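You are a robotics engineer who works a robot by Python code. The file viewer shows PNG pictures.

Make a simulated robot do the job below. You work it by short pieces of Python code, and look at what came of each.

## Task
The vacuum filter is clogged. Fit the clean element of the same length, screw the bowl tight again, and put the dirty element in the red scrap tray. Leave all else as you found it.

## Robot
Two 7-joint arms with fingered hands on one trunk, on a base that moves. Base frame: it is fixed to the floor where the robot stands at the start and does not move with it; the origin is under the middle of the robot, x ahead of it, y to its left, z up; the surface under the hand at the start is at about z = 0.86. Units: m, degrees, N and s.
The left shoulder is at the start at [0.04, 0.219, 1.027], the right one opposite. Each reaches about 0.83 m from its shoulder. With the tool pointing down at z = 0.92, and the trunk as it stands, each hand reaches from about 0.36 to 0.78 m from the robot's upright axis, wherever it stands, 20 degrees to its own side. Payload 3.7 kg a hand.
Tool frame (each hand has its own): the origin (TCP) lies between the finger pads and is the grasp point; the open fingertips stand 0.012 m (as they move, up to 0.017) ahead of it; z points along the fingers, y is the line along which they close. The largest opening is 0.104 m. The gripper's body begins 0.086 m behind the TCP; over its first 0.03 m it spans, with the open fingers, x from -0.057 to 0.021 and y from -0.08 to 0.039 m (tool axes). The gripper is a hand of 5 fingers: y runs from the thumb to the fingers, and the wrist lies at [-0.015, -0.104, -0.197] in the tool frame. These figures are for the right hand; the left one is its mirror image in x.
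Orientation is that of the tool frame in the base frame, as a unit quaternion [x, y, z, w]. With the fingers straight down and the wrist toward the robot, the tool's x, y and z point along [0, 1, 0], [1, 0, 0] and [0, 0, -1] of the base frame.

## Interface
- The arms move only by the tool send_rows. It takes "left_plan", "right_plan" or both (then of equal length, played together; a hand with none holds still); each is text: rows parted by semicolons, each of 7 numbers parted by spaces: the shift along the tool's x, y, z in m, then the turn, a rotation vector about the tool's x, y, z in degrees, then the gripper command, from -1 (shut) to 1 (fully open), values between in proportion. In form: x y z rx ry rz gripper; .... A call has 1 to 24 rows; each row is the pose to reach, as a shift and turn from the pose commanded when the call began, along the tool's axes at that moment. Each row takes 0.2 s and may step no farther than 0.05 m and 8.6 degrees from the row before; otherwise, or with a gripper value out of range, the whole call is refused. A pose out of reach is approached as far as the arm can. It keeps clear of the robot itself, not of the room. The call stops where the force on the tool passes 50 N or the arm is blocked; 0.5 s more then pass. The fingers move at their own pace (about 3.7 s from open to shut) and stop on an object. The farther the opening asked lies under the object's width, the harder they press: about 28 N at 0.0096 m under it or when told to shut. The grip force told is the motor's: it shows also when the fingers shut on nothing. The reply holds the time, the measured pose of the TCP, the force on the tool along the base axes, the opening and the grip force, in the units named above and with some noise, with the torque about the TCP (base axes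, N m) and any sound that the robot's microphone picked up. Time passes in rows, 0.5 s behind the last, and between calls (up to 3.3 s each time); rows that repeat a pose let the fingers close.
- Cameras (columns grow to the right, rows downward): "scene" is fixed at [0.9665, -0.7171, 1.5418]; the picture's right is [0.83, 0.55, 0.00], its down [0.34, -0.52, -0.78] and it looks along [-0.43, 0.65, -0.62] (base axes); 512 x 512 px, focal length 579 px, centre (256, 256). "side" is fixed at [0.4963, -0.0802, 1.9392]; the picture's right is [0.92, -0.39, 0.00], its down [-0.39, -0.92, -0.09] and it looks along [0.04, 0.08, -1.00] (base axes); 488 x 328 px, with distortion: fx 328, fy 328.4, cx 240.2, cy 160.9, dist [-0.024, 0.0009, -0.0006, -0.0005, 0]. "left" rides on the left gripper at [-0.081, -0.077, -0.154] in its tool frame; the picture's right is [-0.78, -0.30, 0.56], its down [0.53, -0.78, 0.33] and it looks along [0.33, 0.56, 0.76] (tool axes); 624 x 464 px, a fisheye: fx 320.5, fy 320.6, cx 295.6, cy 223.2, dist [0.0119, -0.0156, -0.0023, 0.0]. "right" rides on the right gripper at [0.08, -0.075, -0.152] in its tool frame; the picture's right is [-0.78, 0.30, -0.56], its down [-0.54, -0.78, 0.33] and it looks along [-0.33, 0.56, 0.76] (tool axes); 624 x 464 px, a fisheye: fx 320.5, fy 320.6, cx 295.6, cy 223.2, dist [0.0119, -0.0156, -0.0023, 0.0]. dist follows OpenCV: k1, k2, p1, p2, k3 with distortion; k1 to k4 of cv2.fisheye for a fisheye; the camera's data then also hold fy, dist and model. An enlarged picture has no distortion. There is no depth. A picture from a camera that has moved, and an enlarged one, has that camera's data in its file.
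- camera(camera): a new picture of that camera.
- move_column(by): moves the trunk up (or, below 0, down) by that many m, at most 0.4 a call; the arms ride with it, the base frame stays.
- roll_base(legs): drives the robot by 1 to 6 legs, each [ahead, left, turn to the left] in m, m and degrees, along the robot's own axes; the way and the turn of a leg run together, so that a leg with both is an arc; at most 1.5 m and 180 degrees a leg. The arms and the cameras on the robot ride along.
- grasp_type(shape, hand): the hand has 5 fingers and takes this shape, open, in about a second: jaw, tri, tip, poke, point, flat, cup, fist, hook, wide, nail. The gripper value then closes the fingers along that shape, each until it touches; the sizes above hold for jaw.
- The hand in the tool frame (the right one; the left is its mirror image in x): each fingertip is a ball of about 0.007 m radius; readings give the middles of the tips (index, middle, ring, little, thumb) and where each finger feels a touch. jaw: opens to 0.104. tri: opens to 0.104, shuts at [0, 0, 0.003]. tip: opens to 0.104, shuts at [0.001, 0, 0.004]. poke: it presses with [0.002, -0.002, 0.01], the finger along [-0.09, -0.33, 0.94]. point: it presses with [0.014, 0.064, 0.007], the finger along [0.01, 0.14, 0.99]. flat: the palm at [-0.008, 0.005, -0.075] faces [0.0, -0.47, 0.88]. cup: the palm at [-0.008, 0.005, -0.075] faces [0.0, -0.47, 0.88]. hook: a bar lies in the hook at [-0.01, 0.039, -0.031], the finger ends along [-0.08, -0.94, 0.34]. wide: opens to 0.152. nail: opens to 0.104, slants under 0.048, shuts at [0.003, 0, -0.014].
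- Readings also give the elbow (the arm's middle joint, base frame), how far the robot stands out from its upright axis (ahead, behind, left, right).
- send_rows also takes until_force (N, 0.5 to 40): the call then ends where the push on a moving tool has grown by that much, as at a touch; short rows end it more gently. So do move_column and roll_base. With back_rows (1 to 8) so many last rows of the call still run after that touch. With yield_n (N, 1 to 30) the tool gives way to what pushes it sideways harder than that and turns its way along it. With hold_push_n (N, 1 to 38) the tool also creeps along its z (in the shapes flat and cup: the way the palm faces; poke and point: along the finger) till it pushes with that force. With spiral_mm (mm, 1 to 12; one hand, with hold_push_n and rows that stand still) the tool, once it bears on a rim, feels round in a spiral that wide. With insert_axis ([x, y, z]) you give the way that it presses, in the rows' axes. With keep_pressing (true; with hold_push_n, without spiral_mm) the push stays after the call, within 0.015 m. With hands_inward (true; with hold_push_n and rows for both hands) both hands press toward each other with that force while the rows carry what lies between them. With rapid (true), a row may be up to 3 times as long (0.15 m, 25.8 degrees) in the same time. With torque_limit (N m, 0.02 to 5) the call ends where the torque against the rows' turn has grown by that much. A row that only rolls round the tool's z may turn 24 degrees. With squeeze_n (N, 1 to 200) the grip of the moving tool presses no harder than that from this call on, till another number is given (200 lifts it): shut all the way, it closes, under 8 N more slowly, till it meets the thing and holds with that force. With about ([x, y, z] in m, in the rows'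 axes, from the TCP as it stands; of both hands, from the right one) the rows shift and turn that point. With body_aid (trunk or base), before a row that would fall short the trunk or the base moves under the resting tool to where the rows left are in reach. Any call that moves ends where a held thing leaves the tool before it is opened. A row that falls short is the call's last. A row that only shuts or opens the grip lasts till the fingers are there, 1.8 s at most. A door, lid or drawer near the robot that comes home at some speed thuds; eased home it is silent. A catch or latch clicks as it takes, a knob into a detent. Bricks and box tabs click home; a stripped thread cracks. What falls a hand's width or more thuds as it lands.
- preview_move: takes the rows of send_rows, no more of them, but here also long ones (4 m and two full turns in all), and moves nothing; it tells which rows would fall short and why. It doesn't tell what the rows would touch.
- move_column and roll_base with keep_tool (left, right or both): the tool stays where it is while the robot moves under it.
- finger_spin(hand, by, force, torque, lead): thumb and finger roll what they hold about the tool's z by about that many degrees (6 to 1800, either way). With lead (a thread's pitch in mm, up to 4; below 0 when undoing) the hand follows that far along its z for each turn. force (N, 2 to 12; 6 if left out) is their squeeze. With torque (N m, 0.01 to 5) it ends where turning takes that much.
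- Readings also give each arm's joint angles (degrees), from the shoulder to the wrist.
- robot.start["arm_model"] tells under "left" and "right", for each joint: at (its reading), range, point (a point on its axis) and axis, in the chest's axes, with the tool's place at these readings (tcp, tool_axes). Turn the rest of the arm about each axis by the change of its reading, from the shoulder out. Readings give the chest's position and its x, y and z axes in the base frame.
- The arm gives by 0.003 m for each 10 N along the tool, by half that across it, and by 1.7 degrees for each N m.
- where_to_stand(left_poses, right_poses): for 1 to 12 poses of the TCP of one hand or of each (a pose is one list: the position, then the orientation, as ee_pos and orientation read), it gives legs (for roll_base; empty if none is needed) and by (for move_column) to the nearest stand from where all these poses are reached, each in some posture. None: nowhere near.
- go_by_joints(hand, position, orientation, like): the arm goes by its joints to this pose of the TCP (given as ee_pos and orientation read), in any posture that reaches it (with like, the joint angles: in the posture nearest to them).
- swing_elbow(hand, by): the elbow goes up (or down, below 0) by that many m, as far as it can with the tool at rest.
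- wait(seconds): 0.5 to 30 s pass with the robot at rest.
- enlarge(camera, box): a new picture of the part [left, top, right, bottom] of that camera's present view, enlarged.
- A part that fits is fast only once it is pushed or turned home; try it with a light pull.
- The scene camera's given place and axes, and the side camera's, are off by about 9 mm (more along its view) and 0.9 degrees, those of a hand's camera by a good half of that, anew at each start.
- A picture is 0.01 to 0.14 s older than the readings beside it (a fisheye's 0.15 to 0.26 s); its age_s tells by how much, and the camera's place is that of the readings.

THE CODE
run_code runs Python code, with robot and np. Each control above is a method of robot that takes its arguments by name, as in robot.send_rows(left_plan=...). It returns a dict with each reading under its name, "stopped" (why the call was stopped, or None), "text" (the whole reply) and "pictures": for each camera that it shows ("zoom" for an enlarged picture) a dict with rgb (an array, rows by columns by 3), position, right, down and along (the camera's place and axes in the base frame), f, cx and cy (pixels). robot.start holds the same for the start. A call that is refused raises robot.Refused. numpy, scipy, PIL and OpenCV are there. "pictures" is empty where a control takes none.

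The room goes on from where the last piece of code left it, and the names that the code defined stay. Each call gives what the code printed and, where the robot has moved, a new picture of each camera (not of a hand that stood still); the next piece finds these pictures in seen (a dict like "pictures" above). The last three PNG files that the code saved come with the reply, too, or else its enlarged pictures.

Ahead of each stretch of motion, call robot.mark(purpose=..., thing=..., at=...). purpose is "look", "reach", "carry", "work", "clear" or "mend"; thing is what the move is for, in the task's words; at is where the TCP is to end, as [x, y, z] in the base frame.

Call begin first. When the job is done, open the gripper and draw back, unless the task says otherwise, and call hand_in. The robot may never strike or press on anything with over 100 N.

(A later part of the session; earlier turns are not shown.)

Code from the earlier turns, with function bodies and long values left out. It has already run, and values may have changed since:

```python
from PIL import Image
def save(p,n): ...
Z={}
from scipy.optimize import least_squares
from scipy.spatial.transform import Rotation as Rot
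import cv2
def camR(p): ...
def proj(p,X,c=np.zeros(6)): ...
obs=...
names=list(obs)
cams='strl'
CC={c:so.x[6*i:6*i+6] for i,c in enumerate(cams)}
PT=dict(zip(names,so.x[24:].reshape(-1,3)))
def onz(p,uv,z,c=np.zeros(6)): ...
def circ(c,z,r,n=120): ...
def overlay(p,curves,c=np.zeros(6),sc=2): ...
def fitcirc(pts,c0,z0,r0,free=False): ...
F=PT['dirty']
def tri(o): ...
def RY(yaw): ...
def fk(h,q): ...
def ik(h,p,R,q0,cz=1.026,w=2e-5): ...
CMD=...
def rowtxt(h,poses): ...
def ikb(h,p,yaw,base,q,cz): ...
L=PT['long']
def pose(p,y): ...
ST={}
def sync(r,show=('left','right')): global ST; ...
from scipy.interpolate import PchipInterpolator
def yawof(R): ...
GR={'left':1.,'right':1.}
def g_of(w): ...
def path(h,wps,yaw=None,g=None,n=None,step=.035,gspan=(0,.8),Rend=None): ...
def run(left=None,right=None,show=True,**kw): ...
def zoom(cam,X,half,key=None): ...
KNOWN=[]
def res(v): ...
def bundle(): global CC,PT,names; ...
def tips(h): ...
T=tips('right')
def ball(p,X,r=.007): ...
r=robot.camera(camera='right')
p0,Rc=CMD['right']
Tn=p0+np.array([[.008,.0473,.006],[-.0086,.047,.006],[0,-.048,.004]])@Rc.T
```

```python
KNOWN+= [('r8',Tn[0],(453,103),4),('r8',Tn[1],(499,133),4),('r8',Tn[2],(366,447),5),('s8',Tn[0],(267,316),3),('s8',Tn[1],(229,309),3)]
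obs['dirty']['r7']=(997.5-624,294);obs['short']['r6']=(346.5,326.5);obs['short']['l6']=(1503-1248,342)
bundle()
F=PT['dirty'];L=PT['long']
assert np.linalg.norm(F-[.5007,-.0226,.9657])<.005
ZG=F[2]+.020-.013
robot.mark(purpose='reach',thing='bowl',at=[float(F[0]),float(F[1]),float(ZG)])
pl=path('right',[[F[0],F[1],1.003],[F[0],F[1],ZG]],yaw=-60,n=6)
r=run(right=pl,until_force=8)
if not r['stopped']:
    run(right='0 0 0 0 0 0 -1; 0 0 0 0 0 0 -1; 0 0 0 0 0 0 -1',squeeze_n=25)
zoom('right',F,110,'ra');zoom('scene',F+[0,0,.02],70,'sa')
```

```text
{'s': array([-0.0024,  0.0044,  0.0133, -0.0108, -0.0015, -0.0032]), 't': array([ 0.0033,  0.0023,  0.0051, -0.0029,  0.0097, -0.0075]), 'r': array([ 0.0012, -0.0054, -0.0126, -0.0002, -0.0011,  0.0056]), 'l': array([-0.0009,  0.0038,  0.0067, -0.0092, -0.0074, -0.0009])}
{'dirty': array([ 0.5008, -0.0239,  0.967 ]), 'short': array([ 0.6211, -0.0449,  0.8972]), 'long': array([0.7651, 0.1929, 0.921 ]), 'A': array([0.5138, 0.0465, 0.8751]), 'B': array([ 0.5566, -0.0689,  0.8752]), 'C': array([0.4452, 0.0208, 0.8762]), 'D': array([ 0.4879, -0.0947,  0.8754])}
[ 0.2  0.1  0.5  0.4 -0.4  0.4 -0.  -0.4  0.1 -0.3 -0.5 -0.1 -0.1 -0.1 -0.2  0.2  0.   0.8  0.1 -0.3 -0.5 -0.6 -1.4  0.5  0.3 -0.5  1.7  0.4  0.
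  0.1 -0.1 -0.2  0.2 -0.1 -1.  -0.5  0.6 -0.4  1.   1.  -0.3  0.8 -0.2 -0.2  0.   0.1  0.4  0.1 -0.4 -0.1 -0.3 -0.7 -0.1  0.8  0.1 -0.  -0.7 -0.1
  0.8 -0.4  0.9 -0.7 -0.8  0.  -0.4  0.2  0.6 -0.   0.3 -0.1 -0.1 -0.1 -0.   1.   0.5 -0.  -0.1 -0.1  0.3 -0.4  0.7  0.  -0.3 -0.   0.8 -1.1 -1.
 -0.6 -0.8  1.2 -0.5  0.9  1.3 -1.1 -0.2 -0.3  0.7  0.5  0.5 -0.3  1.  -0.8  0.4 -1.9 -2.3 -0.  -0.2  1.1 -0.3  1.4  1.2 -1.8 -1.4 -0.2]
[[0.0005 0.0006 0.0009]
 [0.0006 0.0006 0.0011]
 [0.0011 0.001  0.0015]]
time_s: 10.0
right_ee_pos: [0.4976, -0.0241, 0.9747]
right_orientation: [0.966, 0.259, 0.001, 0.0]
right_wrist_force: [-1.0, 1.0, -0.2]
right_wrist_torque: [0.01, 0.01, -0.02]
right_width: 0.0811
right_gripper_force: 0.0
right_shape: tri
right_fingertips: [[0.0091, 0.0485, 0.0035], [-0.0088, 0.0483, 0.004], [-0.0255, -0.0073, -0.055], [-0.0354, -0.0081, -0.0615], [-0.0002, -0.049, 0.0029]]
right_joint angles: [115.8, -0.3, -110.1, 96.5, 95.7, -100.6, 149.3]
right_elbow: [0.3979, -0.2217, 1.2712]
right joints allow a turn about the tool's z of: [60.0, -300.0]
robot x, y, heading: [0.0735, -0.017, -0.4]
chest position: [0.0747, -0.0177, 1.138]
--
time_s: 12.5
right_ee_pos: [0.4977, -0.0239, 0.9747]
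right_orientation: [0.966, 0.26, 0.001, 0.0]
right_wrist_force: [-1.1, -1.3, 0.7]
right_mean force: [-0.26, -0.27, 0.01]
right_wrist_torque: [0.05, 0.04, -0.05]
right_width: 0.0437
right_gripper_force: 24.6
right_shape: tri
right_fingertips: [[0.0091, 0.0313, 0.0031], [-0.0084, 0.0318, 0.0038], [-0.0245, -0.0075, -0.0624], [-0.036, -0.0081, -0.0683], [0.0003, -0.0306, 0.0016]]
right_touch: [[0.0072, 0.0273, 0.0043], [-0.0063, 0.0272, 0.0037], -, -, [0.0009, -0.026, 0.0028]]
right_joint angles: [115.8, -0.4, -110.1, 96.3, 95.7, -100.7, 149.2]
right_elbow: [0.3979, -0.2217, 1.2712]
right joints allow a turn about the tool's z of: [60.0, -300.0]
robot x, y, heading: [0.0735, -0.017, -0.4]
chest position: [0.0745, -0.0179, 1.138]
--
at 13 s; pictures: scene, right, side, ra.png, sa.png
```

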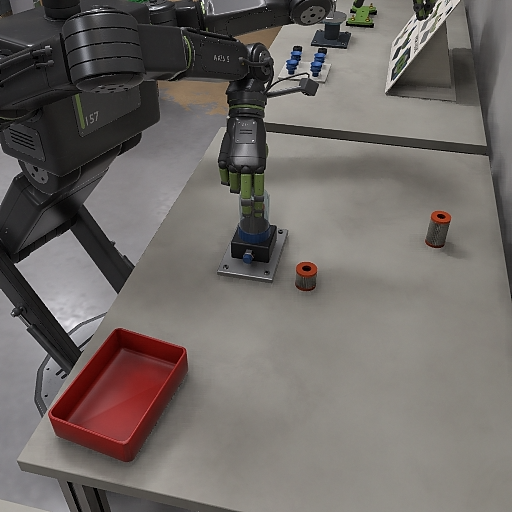

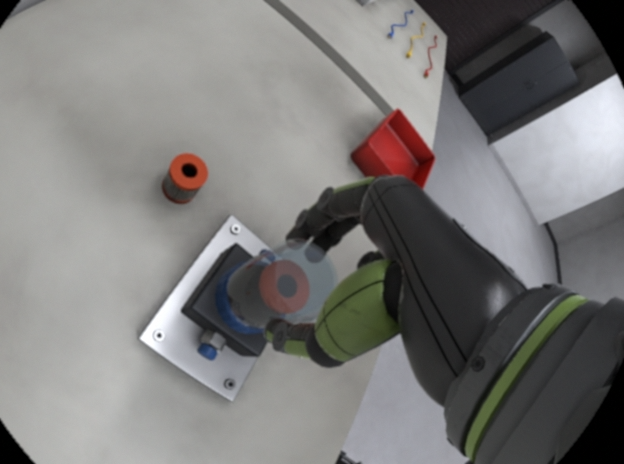

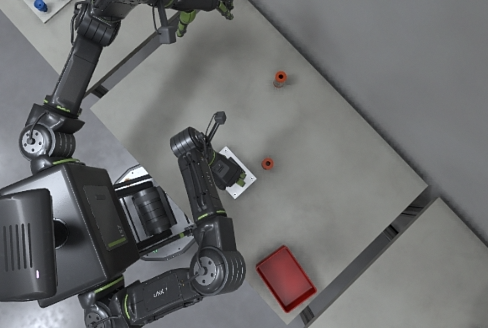

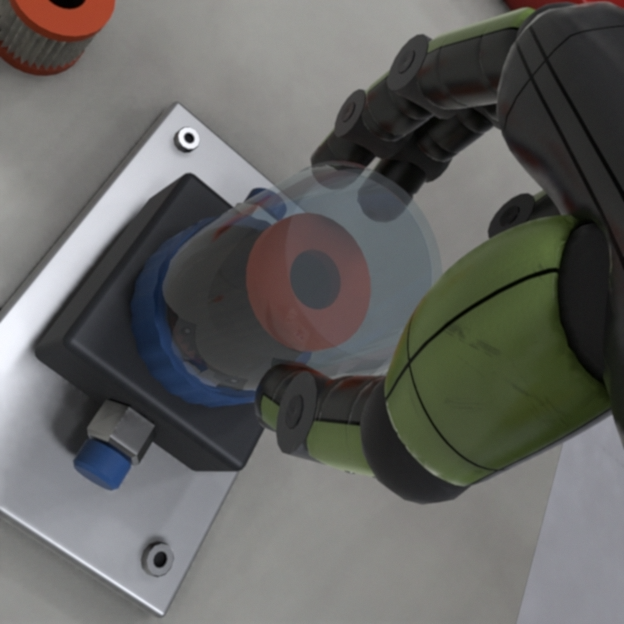

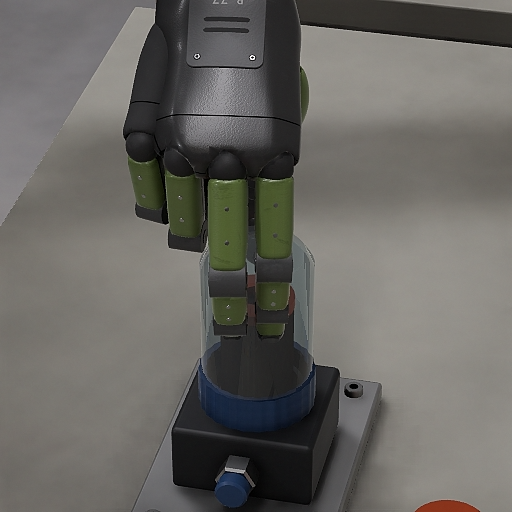

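```python
print(proj(Z['ra'],np.array([PT[n] for n in('dirty','A','B','C')]),CC['r']))
for k in('r8','r9','ra'):print(k,Z[k]['position']-RY(-60)@np.array([.08,-.075,-.152]),Z[k]['along'])
B0=CMD['right'][0].copy()
robot.mark(purpose='work',thing='bowl',at=[float(v) for v in B0])
def turnrows(angs,lead=.003,g=-1): return '; '.join('0 0 %.5f 0 0 %.2f %.3f'%(lead*a/360,a,g) for a in angs)
r=run(right=turnrows([-2,-4,-6,-8,-10]),about=[.0005,.001,0],torque_limit=2.0)
zoom('right',F,110,'rb')
```

```text
[[317.5659 281.027 ]
 [-35.7025 432.2066]
 [189.8356 139.1168]
 [161.4912 563.3907]]
r8 [ 0.5    -0.0262  1.015 ] [-0.0076 -0.6473 -0.7622]
r9 [ 0.5    -0.0262  1.015 ] [-0.0076 -0.6473 -0.7622]
ra [ 0.499  -0.0225  0.9737] [-0.0094 -0.6484 -0.7612]
time_s: 14.1
right_ee_pos: [0.4988, -0.0249, 0.975]
right_orientation: [0.942, 0.336, -0.003, -0.001]
right_wrist_force: [-2.8, -0.7, 0.9]
right_wrist_torque: [0.0, 0.0, -0.3]
right_width: 0.0427
right_gripper_force: 25.2
right_shape: tri
right_fingertips: [[0.0076, 0.0303, 0.0039], [-0.01, 0.0305, 0.0041], [-0.0243, -0.0036, -0.0647], [-0.0372, -0.0053, -0.0694], [0.0027, -0.0308, 0.0037]]
right_touch: [[0.008, 0.0275, 0.0039], [-0.0083, 0.026, 0.0039], -, -, [0.0023, -0.0267, 0.0024]]
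right_joint angles: [116.3, 2.0, -109.7, 100.7, 91.4, -97.8, 143.1]
right_elbow: [0.3994, -0.2292, 1.2745]
right joints allow a turn about the tool's z of: [70.0, -290.0]
robot x, y, heading: [0.0735, -0.0169, -0.4]
chest position: [0.0728, -0.0186, 1.1379]
--
at 14 s; pictures: scene, right, side, rb.png
```

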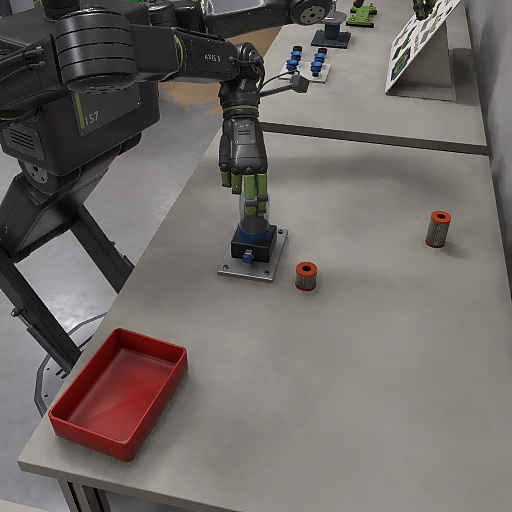

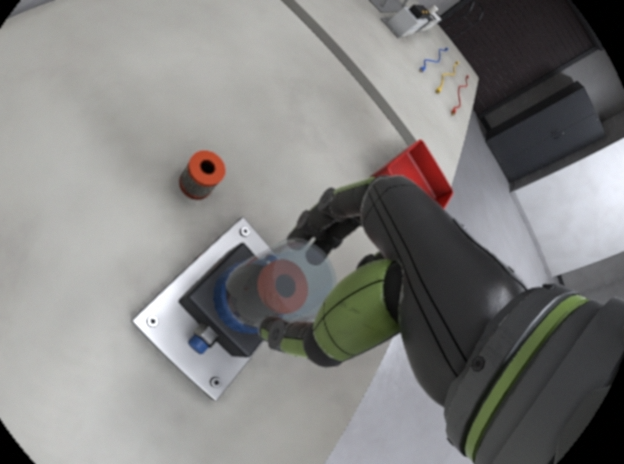

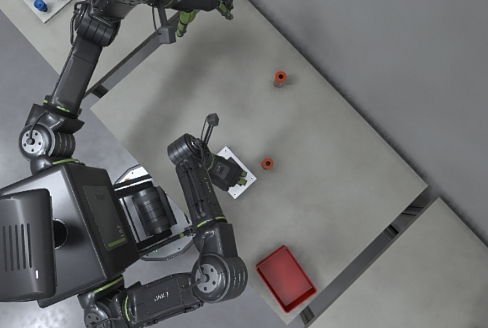

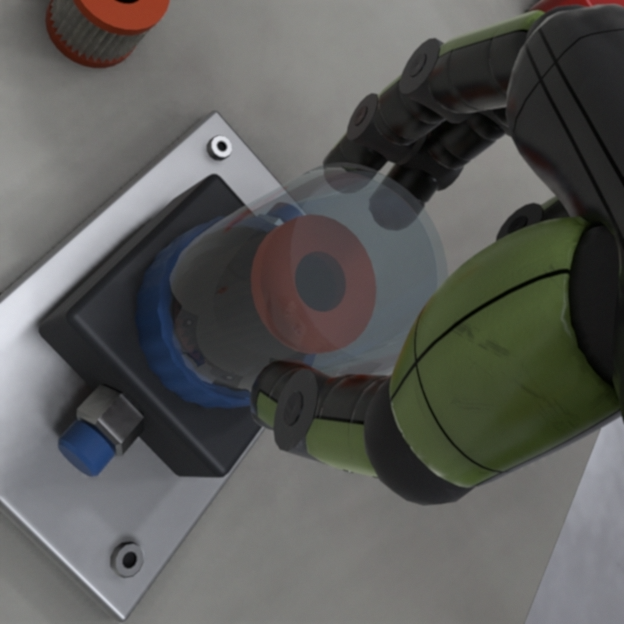

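```python
Z['sb']=robot.enlarge(camera='scene',box=[215,178,295,258])['pictures']['zoom']
def unwrap(p,c,ctr,r,z0,z1,a0=-150,a1=40,sc=5):
    A,Zz=np.meshgrid(np.radians(np.arange(a0,a1,1/sc)),np.arange(z1,z0,-.0002))
    uv=proj(p,np.c_[ctr[0]+r*np.cos(A.ravel()),ctr[1]+r*np.sin(A.ravel()),Zz.ravel()],c).astype(np.float32)
    return cv2.remap(p['rgb'],uv[:,0].reshape(A.shape),uv[:,1].reshape(A.shape),cv2.INTER_CUBIC)
def boost(a,k=2.2): return np.clip(a.astype(float)*k,0,255).astype(np.uint8)
Image.fromarray(boost(np.vstack([unwrap(Z[k],CC['s'],F,.028,.90,.935) for k in('s3','sa','sb')]))).save('a.png')
print(Z['rb']['position'],Z['rb']['along'])
```

```text
[0.5134 0.084  1.1256] [ 0.0895 -0.6405 -0.7627]
at 14 s; pictures: a.png
```

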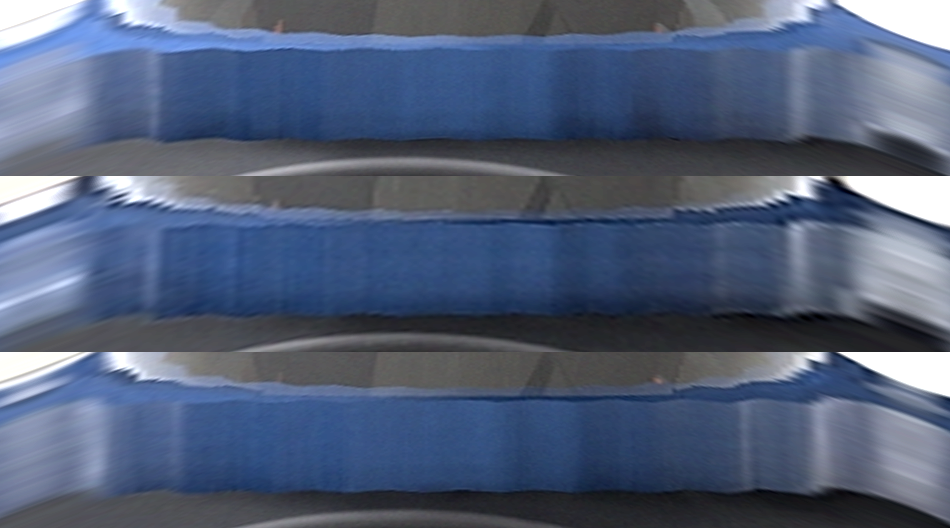

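```python
def ease(total,n):
    t=np.arange(1,n+1)/n;return total*(.5*t+.5*(3*t*t-2*t**3))
print(robot.preview_move(right_plan=turnrows(ease(-180,14)))['text'])
try:
    r=run(right=turnrows(ease(-180,14)),about=[.0005,.001,0],torque_limit=1.0)
except robot.Refused as e:
    print('refused',e)
    r=run(right=turnrows(np.linspace(0,-180,23)[1:]),about=[.0005,.001,0],torque_limit=1.0)
Z['sc']=robot.enlarge(camera='scene',box=[215,178,295,258])['pictures']['zoom'];save(Z['sc'],'sc.png')
zoom('right',F,110,'rc')
Image.fromarray(boost(np.vstack([unwrap(Z[k],CC['s'],F,.028,.90,.935) for k in('s3','sb','sc')]))).save('a.png')
```

```text
every row is in reach
right fingertips at the last pose, as now bent (base frame): [[0.474, -0.006, 0.972], [0.488, 0.004, 0.972], [0.521, -0.012, 1.041], [0.532, -0.006, 1.046], [0.518, -0.05, 0.973]]
time_s: 17.4
right_ee_pos: [0.5028, -0.0242, 0.9752]
right_orientation: [-0.344, 0.939, 0.005, 0.003]
right_wrist_force: [0.1, 4.3, -2.1]
right_wrist_torque: [-0.01, 0.01, -0.08]
right_width: 0.0424
right_gripper_force: 24.4
right_shape: tri
right_fingertips: [[0.0069, 0.0321, 0.0036], [-0.0096, 0.0309, 0.004], [-0.0243, -0.0036, -0.0647], [-0.0372, -0.0053, -0.0694], [0.0006, -0.0301, 0.0031]]
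right_touch: [[0.0081, 0.0282, 0.0042], [-0.0081, 0.0263, 0.0039], -, -, [0.0004, -0.0255, 0.003]]
right_joint angles: [93.8, 22.3, -88.9, 81.8, 128.3, -80.4, -73.0]
right_elbow: [0.4094, -0.3428, 1.1589]
right joints allow a turn about the tool's z of: [250.0, -110.0]
robot x, y, heading: [0.0735, -0.017, -0.4]
chest position: [0.0748, -0.0177, 1.1365]
--
at 17 s; pictures: scene, right, side, sc.png, rc.png, a.png
```

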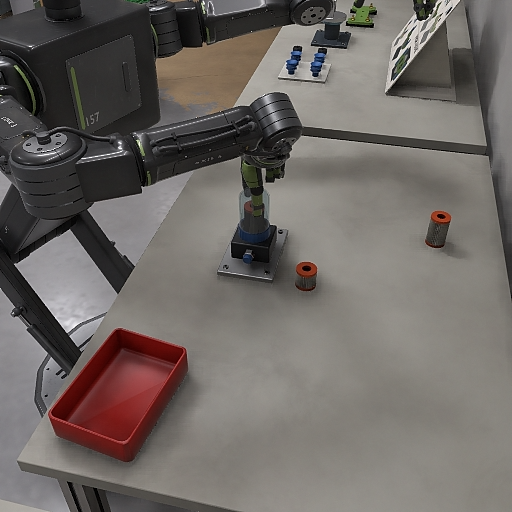

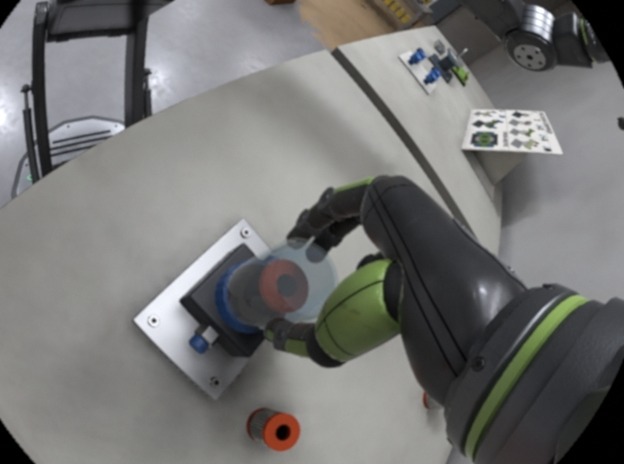

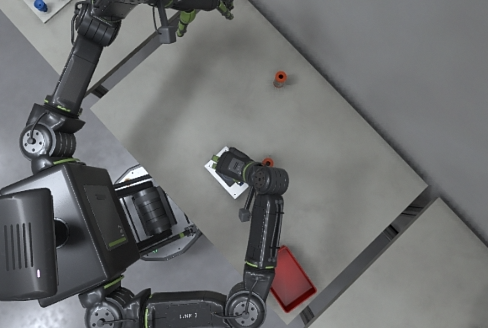

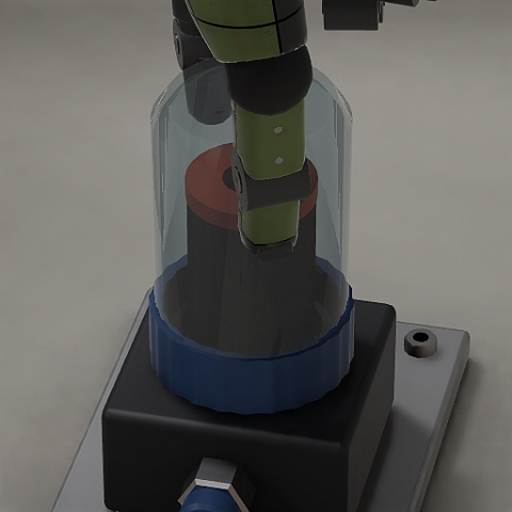

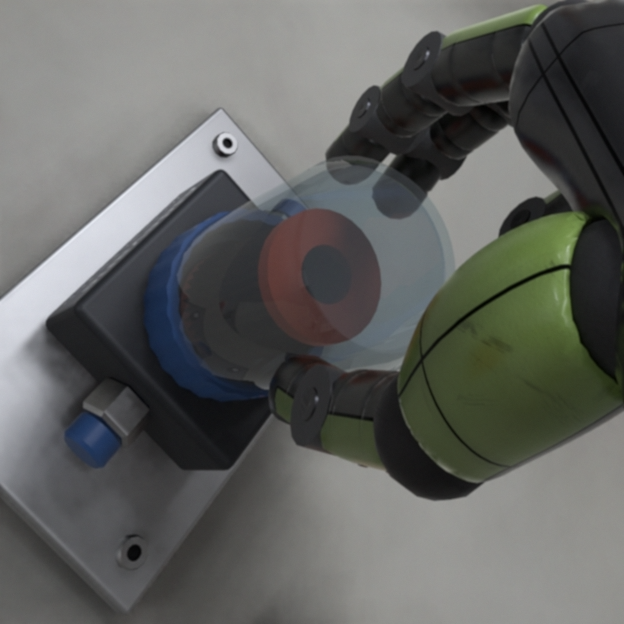

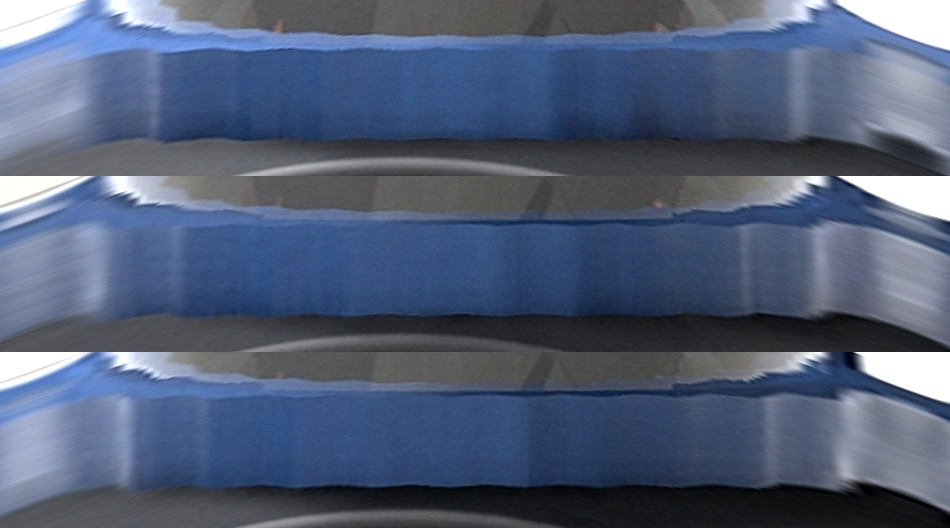

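```python
GO=g_of(.064)
def still(g,n=1): return '; '.join(['0 0 0 0 0 0 %.3f'%g]*n)
TURN=190
# open, wind back 180, shut
rows=still(GO)+'; '+turnrows(ease(180,11),0,GO)+'; '+turnrows([180],0,GO)+'; '+turnrows([180],0,-1)
r=run(right=rows,about=[.0005,.001,0])
if not r['stopped']:
    r=run(right=turnrows(ease(-180,14),.003),torque_limit=1.0);TURN+=180
Z['sd']=robot.enlarge(camera='scene',box=[215,178,295,258])['pictures']['zoom'];save(Z['sd'],'sd.png')
Image.fromarray(boost(np.vstack([unwrap(Z[k],CC['s'],F,.028,.90,.935) for k in('s3','sc','sd')]))).save('a.png')
def collar(p):
    u=unwrap(p,CC['s'],F,.028,.895,.935,-80,-30).astype(float);b=(u[...,2]-u[...,0]).mean(1)/u.sum(2).mean(1)
    i=np.where(b>(b.max()+b[-10:].mean())/2)[0];return .935-.0002*i.max(),.935-.0002*i.min()
for k in('s3','sb','sc','sd'):print(k,collar(Z[k]))
```

```text
time_s: 22.9
right_ee_pos: [0.4995, -0.0249, 0.9749]
right_orientation: [0.94, 0.342, 0.0, -0.002]
right_wrist_force: [-0.3, -0.3, 1.2]
right_mean force: [-0.14, -0.22, -0.18]
right_wrist_torque: [0.07, 0.06, -0.03]
right_width: 0.0427
right_gripper_force: 25.0
right_shape: tri
right_fingertips: [[0.0092, 0.0307, 0.0043], [-0.0097, 0.0288, 0.0046], [-0.0242, -0.0075, -0.0606], [-0.0359, -0.0072, -0.0674], [-0.0004, -0.0314, 0.0038]]
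right_touch: [[0.0091, 0.0262, 0.0039], [-0.0071, 0.0267, 0.0046], -, -, [-0.0001, -0.0271, 0.0031]]
right_joint angles: [115.8, 2.7, -108.7, 101.4, 90.4, -98.6, 142.7]
right_elbow: [0.4018, -0.2318, 1.2656]
right joints allow a turn about the tool's z of: [70.0, -290.0]
robot x, y, heading: [0.0735, -0.017, -0.4]
chest position: [0.0743, -0.0182, 1.1367]
--
time_s: 26.2
right_ee_pos: [0.5012, -0.023, 0.9762]
right_orientation: [-0.345, 0.939, 0.003, 0.001]
right_wrist_force: [3.1, 4.3, -1.9]
right_wrist_torque: [-0.09, -0.04, -0.06]
right_width: 0.042
right_gripper_force: 25.3
right_shape: tri
right_fingertips: [[0.0092, 0.0307, 0.0043], [-0.009, 0.0304, 0.0039], [-0.0244, -0.0042, -0.0664], [-0.0368, -0.0064, -0.0707], [-0.0011, -0.0323, 0.0032]]
right_touch: [[0.0084, 0.0258, 0.0044], [-0.007, 0.0263, 0.0039], -, -, [-0.0001, -0.0274, 0.0023]]
right_joint angles: [94.6, 22.1, -90.0, 81.8, 129.2, -79.9, -73.1]
right_elbow: [0.4126, -0.3354, 1.1632]
right joints allow a turn about the tool's z of: [250.0, -110.0]
robot x, y, heading: [0.0735, -0.017, -0.4]
chest position: [0.0745, -0.0169, 1.138]
--
s3 (np.float64(0.9072), np.float64(0.9272))
sb (np.float64(0.907), np.float64(0.9264))
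sc (np.float64(0.9076000000000001), np.float64(0.9272))
sd (np.float64(0.9086000000000001), np.float64(0.928))
at 26 s; pictures: scene, side, sd.png, a.png
```

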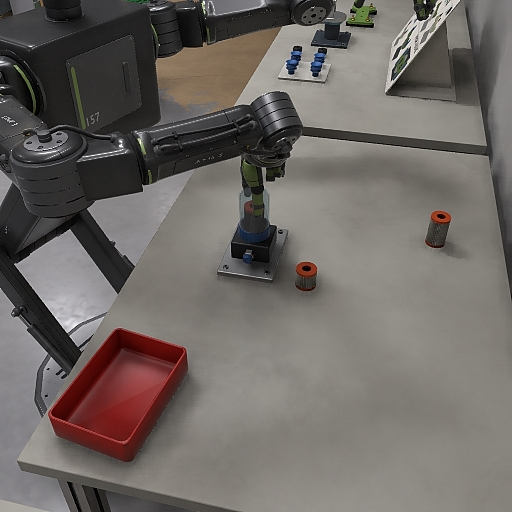

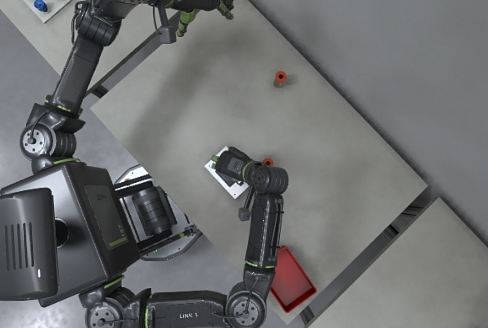

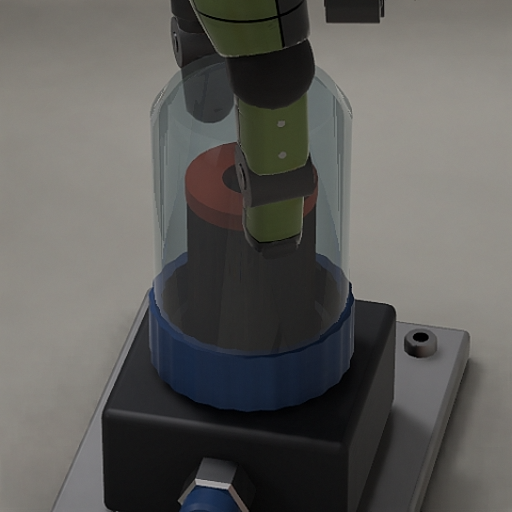

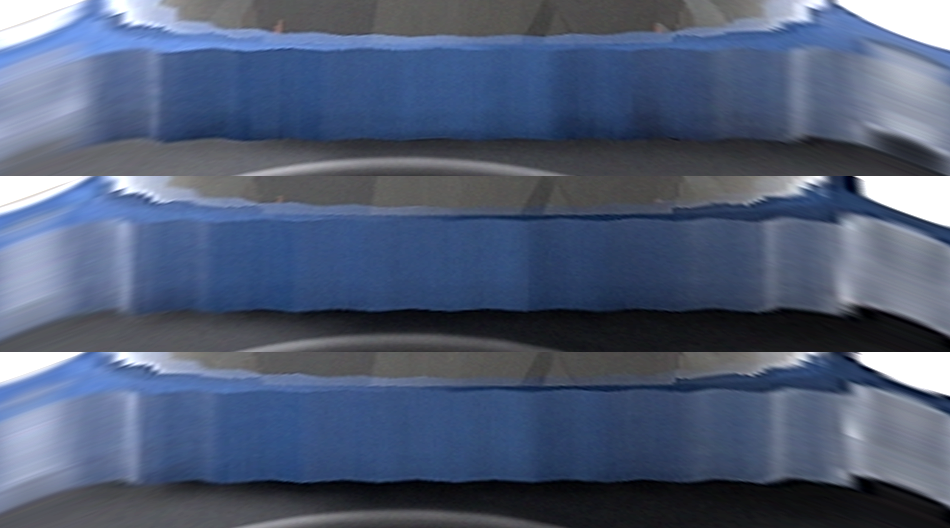

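```python
r=run(right='0 0 -0.001 0 0 0 -1; 0 0 -0.002 0 0 0 -1',until_force=6)
Z['se']=robot.enlarge(camera='scene',box=[215,178,295,258])['pictures']['zoom'];print(collar(Z['se']))
```

```text
time_s: 26.9
right_ee_pos: [0.5014, -0.023, 0.9764]
right_orientation: [-0.346, 0.938, 0.002, 0.001]
right_wrist_force: [3.1, 5.3, -5.0]
right_wrist_torque: [-0.05, -0.11, -0.02]
right_width: 0.042
right_gripper_force: 25.0
right_shape: tri
right_fingertips: [[0.0092, 0.0307, 0.0043], [-0.009, 0.0304, 0.0039], [-0.0244, -0.0042, -0.0664], [-0.0368, -0.0064, -0.0707], [0.0007, -0.0323, 0.0029]]
right_touch: [[0.0088, 0.0258, 0.0047], [-0.0075, 0.0258, 0.0043], -, -, [-0.0007, -0.0271, 0.0031]]
right_joint angles: [94.7, 22.0, -89.9, 81.7, 129.2, -80.1, -73.1]
right_elbow: [0.4126, -0.3354, 1.1632]
right joints allow a turn about the tool's z of: [250.0, -110.0]
robot x, y, heading: [0.0736, -0.0169, -0.4]
chest position: [0.0747, -0.0169, 1.1379]
--
(np.float64(0.9086000000000001), np.float64(0.928))
at 27 s; pictures: scene, side, 076_zoom.png
```

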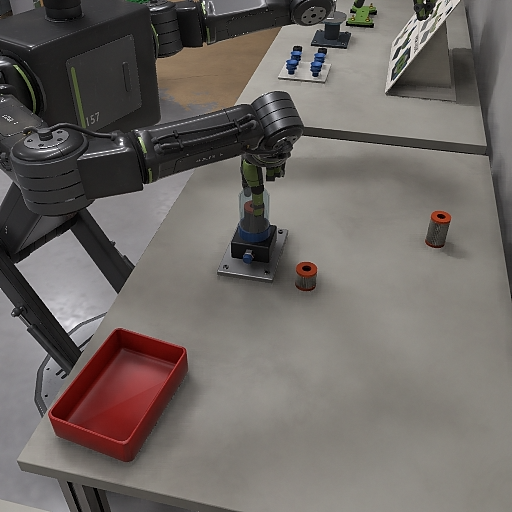

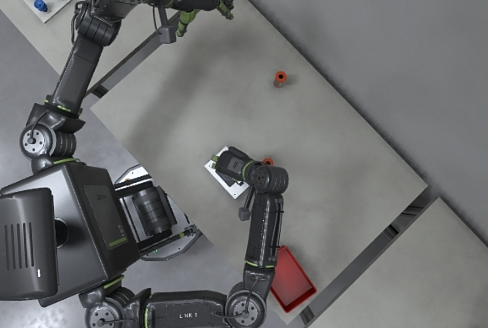

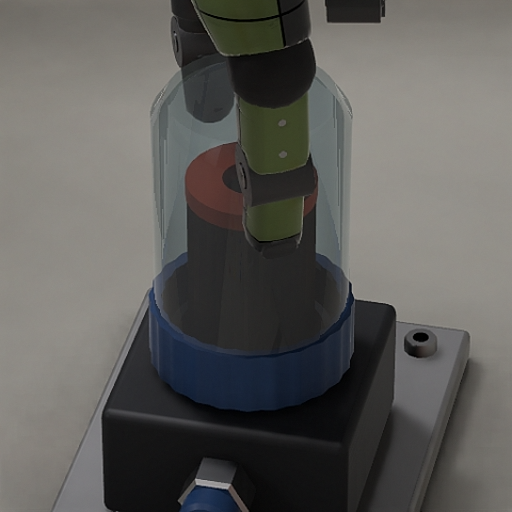

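```python
def windback(ang,shift=(0,0,0),n=11,show=True):
    d=CMD['right'][1].T@np.array(shift,float)
    rows=[still(GO)]+['%.5f %.5f %.5f 0 0 %.2f %.3f'%(*(d*a/ang),a,GO) for a in list(ease(ang,n))]+['%.5f %.5f %.5f 0 0 %.2f -1'%(*d,ang)]
    return run(right='; '.join(rows),show=show)
def look_collar(k):
    Z[k]=robot.enlarge(camera='scene',box=[215,178,295,258])['pictures']['zoom'];print(k,collar(Z[k]));save(Z[k],k+'.png')
r=windback(180,(.0005,.0007,-.004))
if not r['stopped']:
    r=run(right=turnrows(ease(-180,14),.007),torque_limit=1.0);TURN+=180
look_collar('sf')
```

```text
time_s: 32.7
right_ee_pos: [0.4988, -0.0238, 0.9748]
right_orientation: [0.94, 0.341, 0.002, 0.0]
right_wrist_force: [-0.1, -1.2, 0.0]
right_wrist_torque: [-0.01, 0.0, -0.01]
right_width: 0.0439
right_gripper_force: 25.1
right_shape: tri
right_fingertips: [[0.0083, 0.0317, 0.0028], [-0.0096, 0.0309, 0.0037], [-0.0245, -0.0068, -0.0607], [-0.0363, -0.0062, -0.0658], [-0.0005, -0.0306, 0.0027]]
right_touch: [[0.0089, 0.0272, 0.0047], [-0.0073, 0.0267, 0.0043], -, -, [-0.0002, -0.0269, 0.0036]]
right_joint angles: [114.5, 2.6, -107.7, 101.1, 89.2, -99.9, 142.9]
right_elbow: [0.4024, -0.2319, 1.2651]
right joints allow a turn about the tool's z of: [70.0, -290.0]
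robot x, y, heading: [0.0735, -0.017, -0.4]
chest position: [0.0742, -0.0171, 1.1371]
--
time_s: 36.0
right_ee_pos: [0.5006, -0.0232, 0.9768]
right_orientation: [-0.342, 0.94, 0.003, -0.003]
right_wrist_force: [-0.3, 0.8, -5.1]
right_wrist_torque: [-0.06, -0.06, -0.05]
right_width: 0.042
right_gripper_force: 24.9
right_shape: tri
right_fingertips: [[0.0083, 0.0317, 0.0028], [-0.0091, 0.0296, 0.0038], [-0.0247, -0.0043, -0.066], [-0.0373, -0.0059, -0.0701], [0.0001, -0.032, 0.0027]]
right_touch: [[0.0078, 0.0257, 0.0042], [-0.0068, 0.0263, 0.0043], -, -, [0.0004, -0.0277, 0.0027]]
right_joint angles: [94.3, 22.0, -89.2, 81.7, 128.9, -80.6, -72.4]
right_elbow: [0.41, -0.3373, 1.159]
right joints allow a turn about the tool's z of: [250.0, -110.0]
robot x, y, heading: [0.0736, -0.017, -0.4]
chest position: [0.0749, -0.0177, 1.135]
--
sf (np.float64(0.9096000000000001), np.float64(0.929))
at 36 s; pictures: scene, side, sf.png
```

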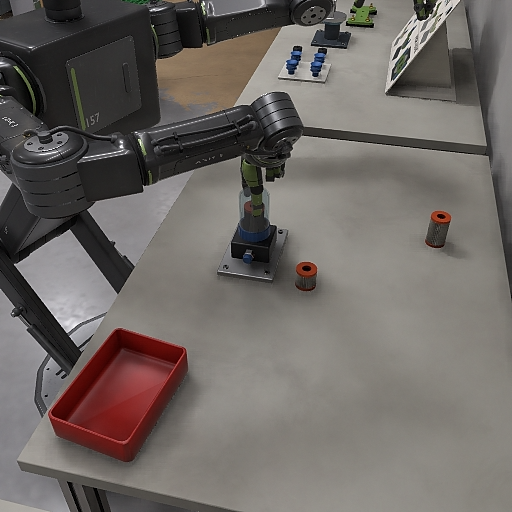

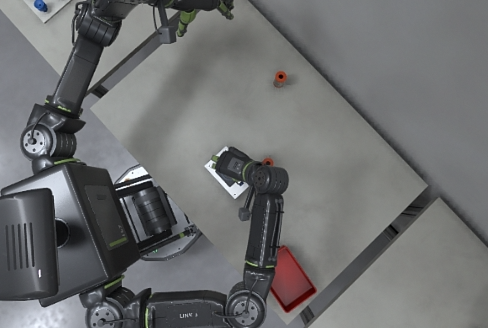

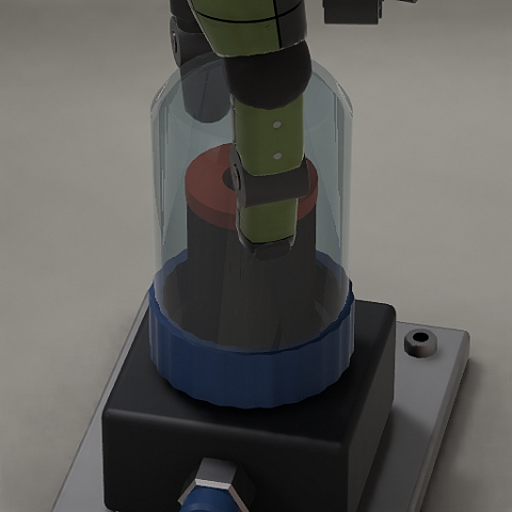

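```python
r=windback(180,(0,0,-.003))
if not r['stopped']:
    r=run(right=turnrows(ease(-180,14),.007),torque_limit=1.0);TURN+=180
look_collar('sg')
```

```text
time_s: 41.5
right_ee_pos: [0.5008, -0.0232, 0.9764]
right_orientation: [0.939, 0.345, 0.001, 0.0]
right_wrist_force: [-0.2, -0.7, 0.5]
right_wrist_torque: [0.04, 0.09, -0.06]
right_width: 0.0438
right_gripper_force: 25.2
right_shape: tri
right_fingertips: [[0.0096, 0.0298, 0.0033], [-0.0091, 0.0296, 0.0038], [-0.0257, -0.007, -0.0597], [-0.0362, -0.008, -0.0666], [0.0001, -0.032, 0.0027]]
right_touch: [[0.0093, 0.0261, 0.0042], [-0.0072, 0.0259, 0.0038], -, -, [0.0004, -0.0271, 0.003]]
right_joint angles: [117.6, 1.9, -110.3, 101.1, 91.7, -96.6, 142.3]
right_elbow: [0.3944, -0.2303, 1.2767]
right joints allow a turn about the tool's z of: [70.0, -290.0]
robot x, y, heading: [0.0735, -0.017, -0.4]
chest position: [0.0724, -0.0184, 1.1362]
--
time_s: 44.7
right_ee_pos: [0.4998, -0.024, 0.9783]
right_orientation: [-0.342, 0.94, 0.0, -0.001]
right_wrist_force: [0.7, 1.6, -4.2]
right_wrist_torque: [-0.1, -0.09, -0.06]
right_width: 0.0425
right_gripper_force: 25.0
right_shape: tri
right_fingertips: [[0.0096, 0.0298, 0.0033], [-0.0091, 0.0296, 0.0038], [-0.0252, -0.0028, -0.0666], [-0.0368, -0.0063, -0.0714], [0.0001, -0.032, 0.0027]]
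right_touch: [[0.0088, 0.026, 0.0035], [-0.0081, 0.0259, 0.0037], -, -, [0.0011, -0.0271, 0.0028]]
right_joint angles: [94.3, 22.0, -89.0, 82.1, 128.5, -80.5, -72.0]
right_elbow: [0.4127, -0.3387, 1.1578]
right joints allow a turn about the tool's z of: [250.0, -110.0]
robot x, y, heading: [0.0735, -0.017, -0.4]
chest position: [0.0749, -0.0184, 1.136]
--
sg (np.float64(0.9114000000000001), np.float64(0.9302))
at 45 s; pictures: scene, side, sg.png
```

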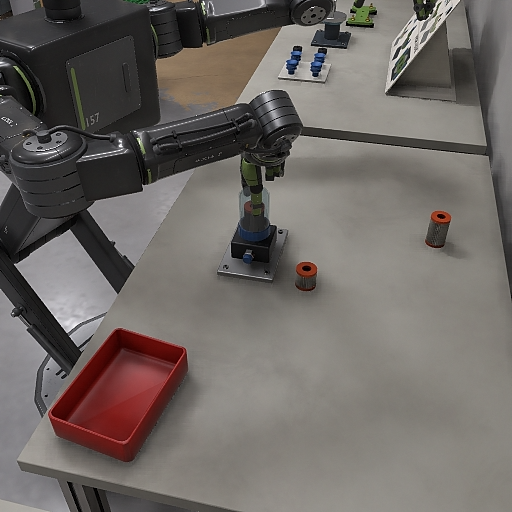

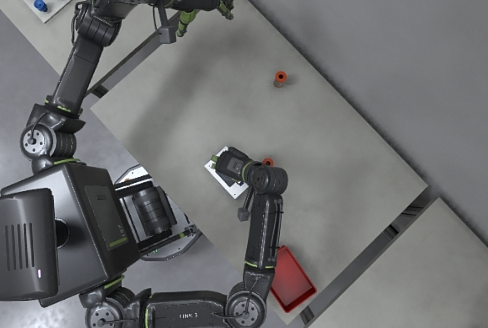

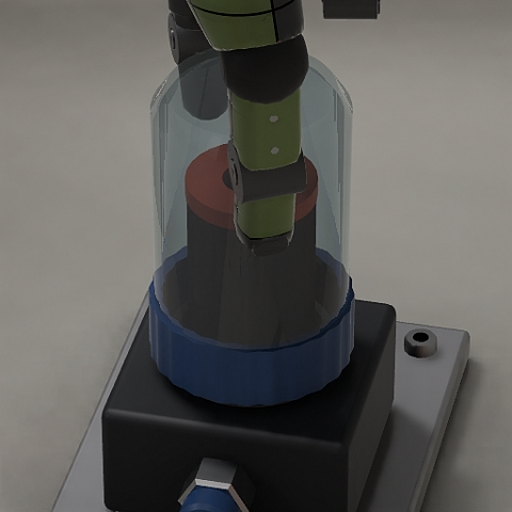

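```python
ZC=ZG+.0011+.0035-.003+.0035
r=windback(180,(0,.0002,-.003));ZC-=.003
if not r['stopped']:
    r=run(right=turnrows(ease(-180,14),.007),torque_limit=1.0);TURN+=180;ZC+=.0035
look_collar('sh')
```

```text
time_s: 50.2
right_ee_pos: [0.4993, -0.0236, 0.9765]
right_orientation: [0.94, 0.342, 0.001, -0.002]
right_wrist_force: [-0.8, 1.1, -0.5]
right_wrist_torque: [0.08, 0.02, -0.01]
right_width: 0.0435
right_gripper_force: 25.2
right_shape: tri
right_fingertips: [[0.009, 0.0306, 0.0041], [-0.0088, 0.0311, 0.0039], [-0.0251, -0.0074, -0.061], [-0.0363, -0.0065, -0.0677], [0.0001, -0.032, 0.0027]]
right_touch: [[0.008, 0.0259, 0.0041], [-0.0074, 0.0273, 0.0038], -, -, [0.0001, -0.0276, 0.0033]]
right_joint angles: [116.9, 2.1, -109.6, 101.0, 91.4, -97.4, 142.4]
right_elbow: [0.4002, -0.2332, 1.272]
right joints allow a turn about the tool's z of: [70.0, -290.0]
robot x, y, heading: [0.0735, -0.017, -0.4]
chest position: [0.0736, -0.0182, 1.1357]
--
time_s: 53.4
right_ee_pos: [0.5006, -0.024, 0.9775]
right_orientation: [-0.343, 0.939, 0.001, -0.001]
right_wrist_force: [0.3, -0.6, -4.1]
right_wrist_torque: [-0.09, -0.07, -0.03]
right_width: 0.0416
right_gripper_force: 25.0
right_shape: tri
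right_fingertips: [[0.0083, 0.0313, 0.0041], [-0.0102, 0.0296, 0.0035], [-0.0258, -0.0041, -0.0653], [-0.0371, -0.0064, -0.0698], [0.0013, -0.0316, 0.0025]]
right_touch: [[0.0079, 0.0275, 0.004], [-0.0076, 0.0267, 0.0036], -, -, [0.0012, -0.0275, 0.0026]]
right_joint angles: [94.9, 22.0, -89.8, 81.8, 129.3, -80.3, -72.6]
right_elbow: [0.4126, -0.3405, 1.1648]
right joints allow a turn about the tool's z of: [250.0, -110.0]
robot x, y, heading: [0.0736, -0.017, -0.4]
chest position: [0.0743, -0.0184, 1.1348]
--
sh (np.float64(0.9122), np.float64(0.9312))
at 53 s; pictures: scene, side, sh.png
```

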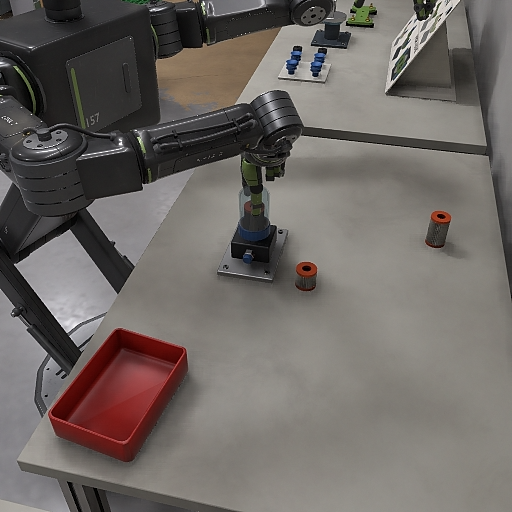

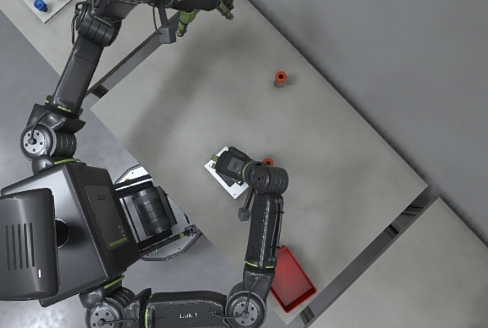

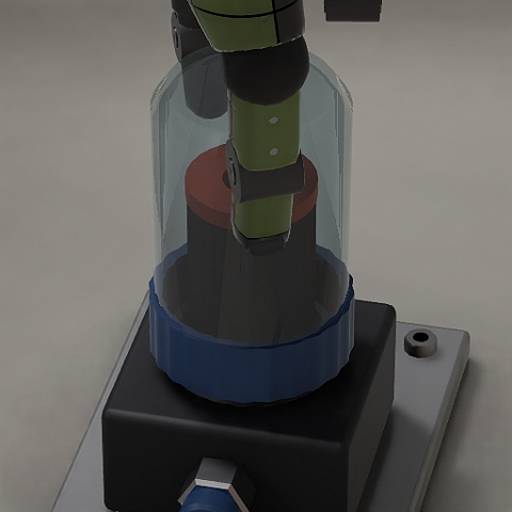

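```python
r=windback(180,(0,0,-.003));ZC-=.003
if not r['stopped']:
    r=run(right=turnrows(ease(-180,14),.007),torque_limit=1.0);TURN+=180;ZC+=.0035
look_collar('si')
```

```text
time_s: 58.9
right_ee_pos: [0.5011, -0.0231, 0.9777]
right_orientation: [0.939, 0.343, 0.0, -0.002]
right_wrist_force: [0.8, 0.0, -0.4]
right_wrist_torque: [0.04, 0.05, -0.05]
right_width: 0.0438
right_gripper_force: 25.0
right_shape: tri
right_fingertips: [[0.0091, 0.0307, 0.0046], [-0.0088, 0.0295, 0.0036], [-0.0255, -0.0067, -0.0598], [-0.0357, -0.0069, -0.0672], [0.0004, -0.0319, 0.0028]]
right_touch: [[0.0079, 0.0265, 0.0035], [-0.0063, 0.0269, 0.004], -, -, [0.0006, -0.0268, 0.0036]]
right_joint angles: [115.5, 2.7, -108.0, 101.0, 90.1, -99.2, 142.3]
right_elbow: [0.4044, -0.2342, 1.2652]
right joints allow a turn about the tool's z of: [70.0, -290.0]
robot x, y, heading: [0.0736, -0.017, -0.4]
chest position: [0.0747, -0.0181, 1.1363]
--
time_s: 62.2
right_ee_pos: [0.4998, -0.0252, 0.9811]
right_orientation: [-0.343, 0.939, 0.001, -0.001]
right_wrist_force: [-0.1, 0.5, -0.3]
right_wrist_torque: [-0.01, -0.01, 0.02]
right_width: 0.0426
right_gripper_force: 25.2
right_shape: tri
right_fingertips: [[0.0092, 0.0298, 0.0042], [-0.0088, 0.0295, 0.0036], [-0.0271, -0.0059, -0.0647], [-0.0375, -0.0049, -0.0716], [0.0004, -0.0319, 0.0028]]
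right_touch: [[0.008, 0.0257, 0.003], [-0.0069, 0.026, 0.0041], -, -, [-0.0002, -0.027, 0.0028]]
right_joint angles: [94.0, 21.9, -88.1, 81.6, 128.1, -81.3, -71.8]
right_elbow: [0.4122, -0.3388, 1.1561]
right joints allow a turn about the tool's z of: [250.0, -110.0]
robot x, y, heading: [0.0735, -0.017, -0.4]
chest position: [0.075, -0.0183, 1.1368]
--
si (np.float64(0.9162), np.float64(0.935))
at 62 s; pictures: scene, right, side, si.png
```

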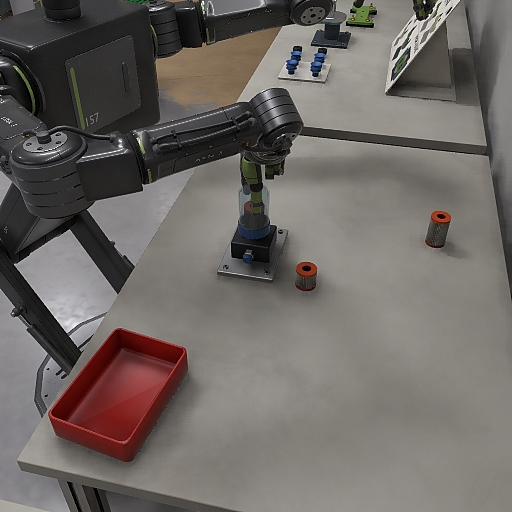

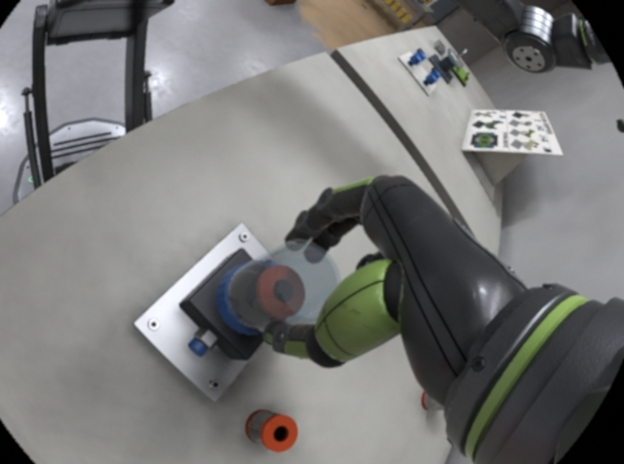

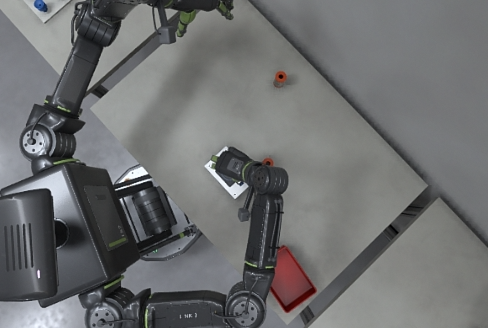

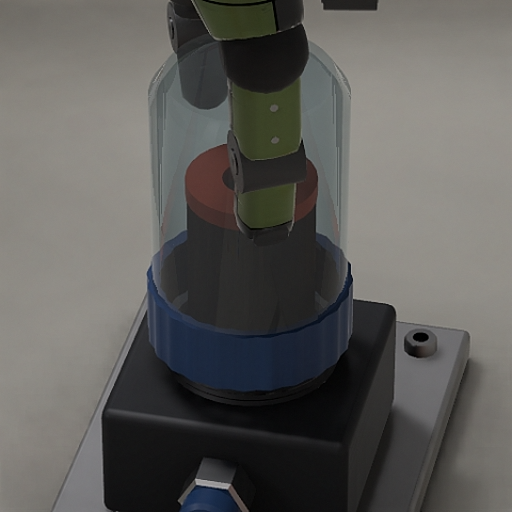

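```python
BP=np.array([F[0]+.0005,F[1]+.0009,ZC]);print(BP)
MEAS={}
def sync(r,show=('left','right')):
    global ST
    ST={**ST,**r}
    for h in('left','right'):
        if h+'_ee_pos' in r: MEAS[h]=(np.array(r[h+'_ee_pos']),Rot.from_quat(r[h+'_orientation']).as_matrix())
    if show:
        hide=[h for h in('left','right') if h not in show]
        print('\n'.join(l for l in r['text'].split('\n') if not any(l.startswith(h) for h in hide) and not l.startswith(('stands','chest','trunk','robot x'))));print('--')
    return r
def tips(h): return MEAS[h][0]+np.array(ST[h+'_fingertips'])@MEAS[h][1].T
def run(left=None,right=None,show=True,**kw):
    a={};hs=[]
    for h,p in(('left',left),('right',right)):
        if p is not None:
            a[h+'_plan']=p if isinstance(p,str) else rowtxt(h,p);hs.append(h)
    r=robot.send_rows(**a,**kw);sync(r,hs if show else None)
    for h in hs:
        v=np.array([float(x) for x in a[h+'_plan'].split(';')[-1].split()]);GR[h]=v[6]
        if r['stopped'] or 'hold_push_n' in kw or 'yield_n' in kw: CMD[h]=MEAS[h];print('resync',h,r['stopped'])
        else:
            p0,Rc=CMD[h];CMD[h]=(p0+Rc@v[:3],Rc@Rot.from_rotvec(v[3:6],degrees=True).as_matrix())
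    return r
CMD['right']=(BP.copy(),RY(130))
zoom('right',F,110,'ri')
PARK=np.array([.53,-.25,ZC+.072])
print(robot.preview_move(right_plan=rowtxt('right',[(BP+[0,0,.072],RY(130),-1),(PARK,RY(115),-1)]))['text'])
print(CMD['left'])
```

```text
[ 0.5013 -0.023   0.9801]
every row is in reach
right fingertips at the last pose, as now bent (base frame): [[0.508, -0.228, 1.048], [0.525, -0.22, 1.048], [0.555, -0.245, 1.117], [0.565, -0.24, 1.123], [0.543, -0.28, 1.049]]
(array([0.5782, 0.286 , 1.231 ]), array([[-0.0014,  1.    , -0.0028],
       [ 1.    ,  0.0014, -0.0028],
       [-0.0028, -0.0028, -1.    ]]))
at 62 s; pictures: scene, side, ri.png
```

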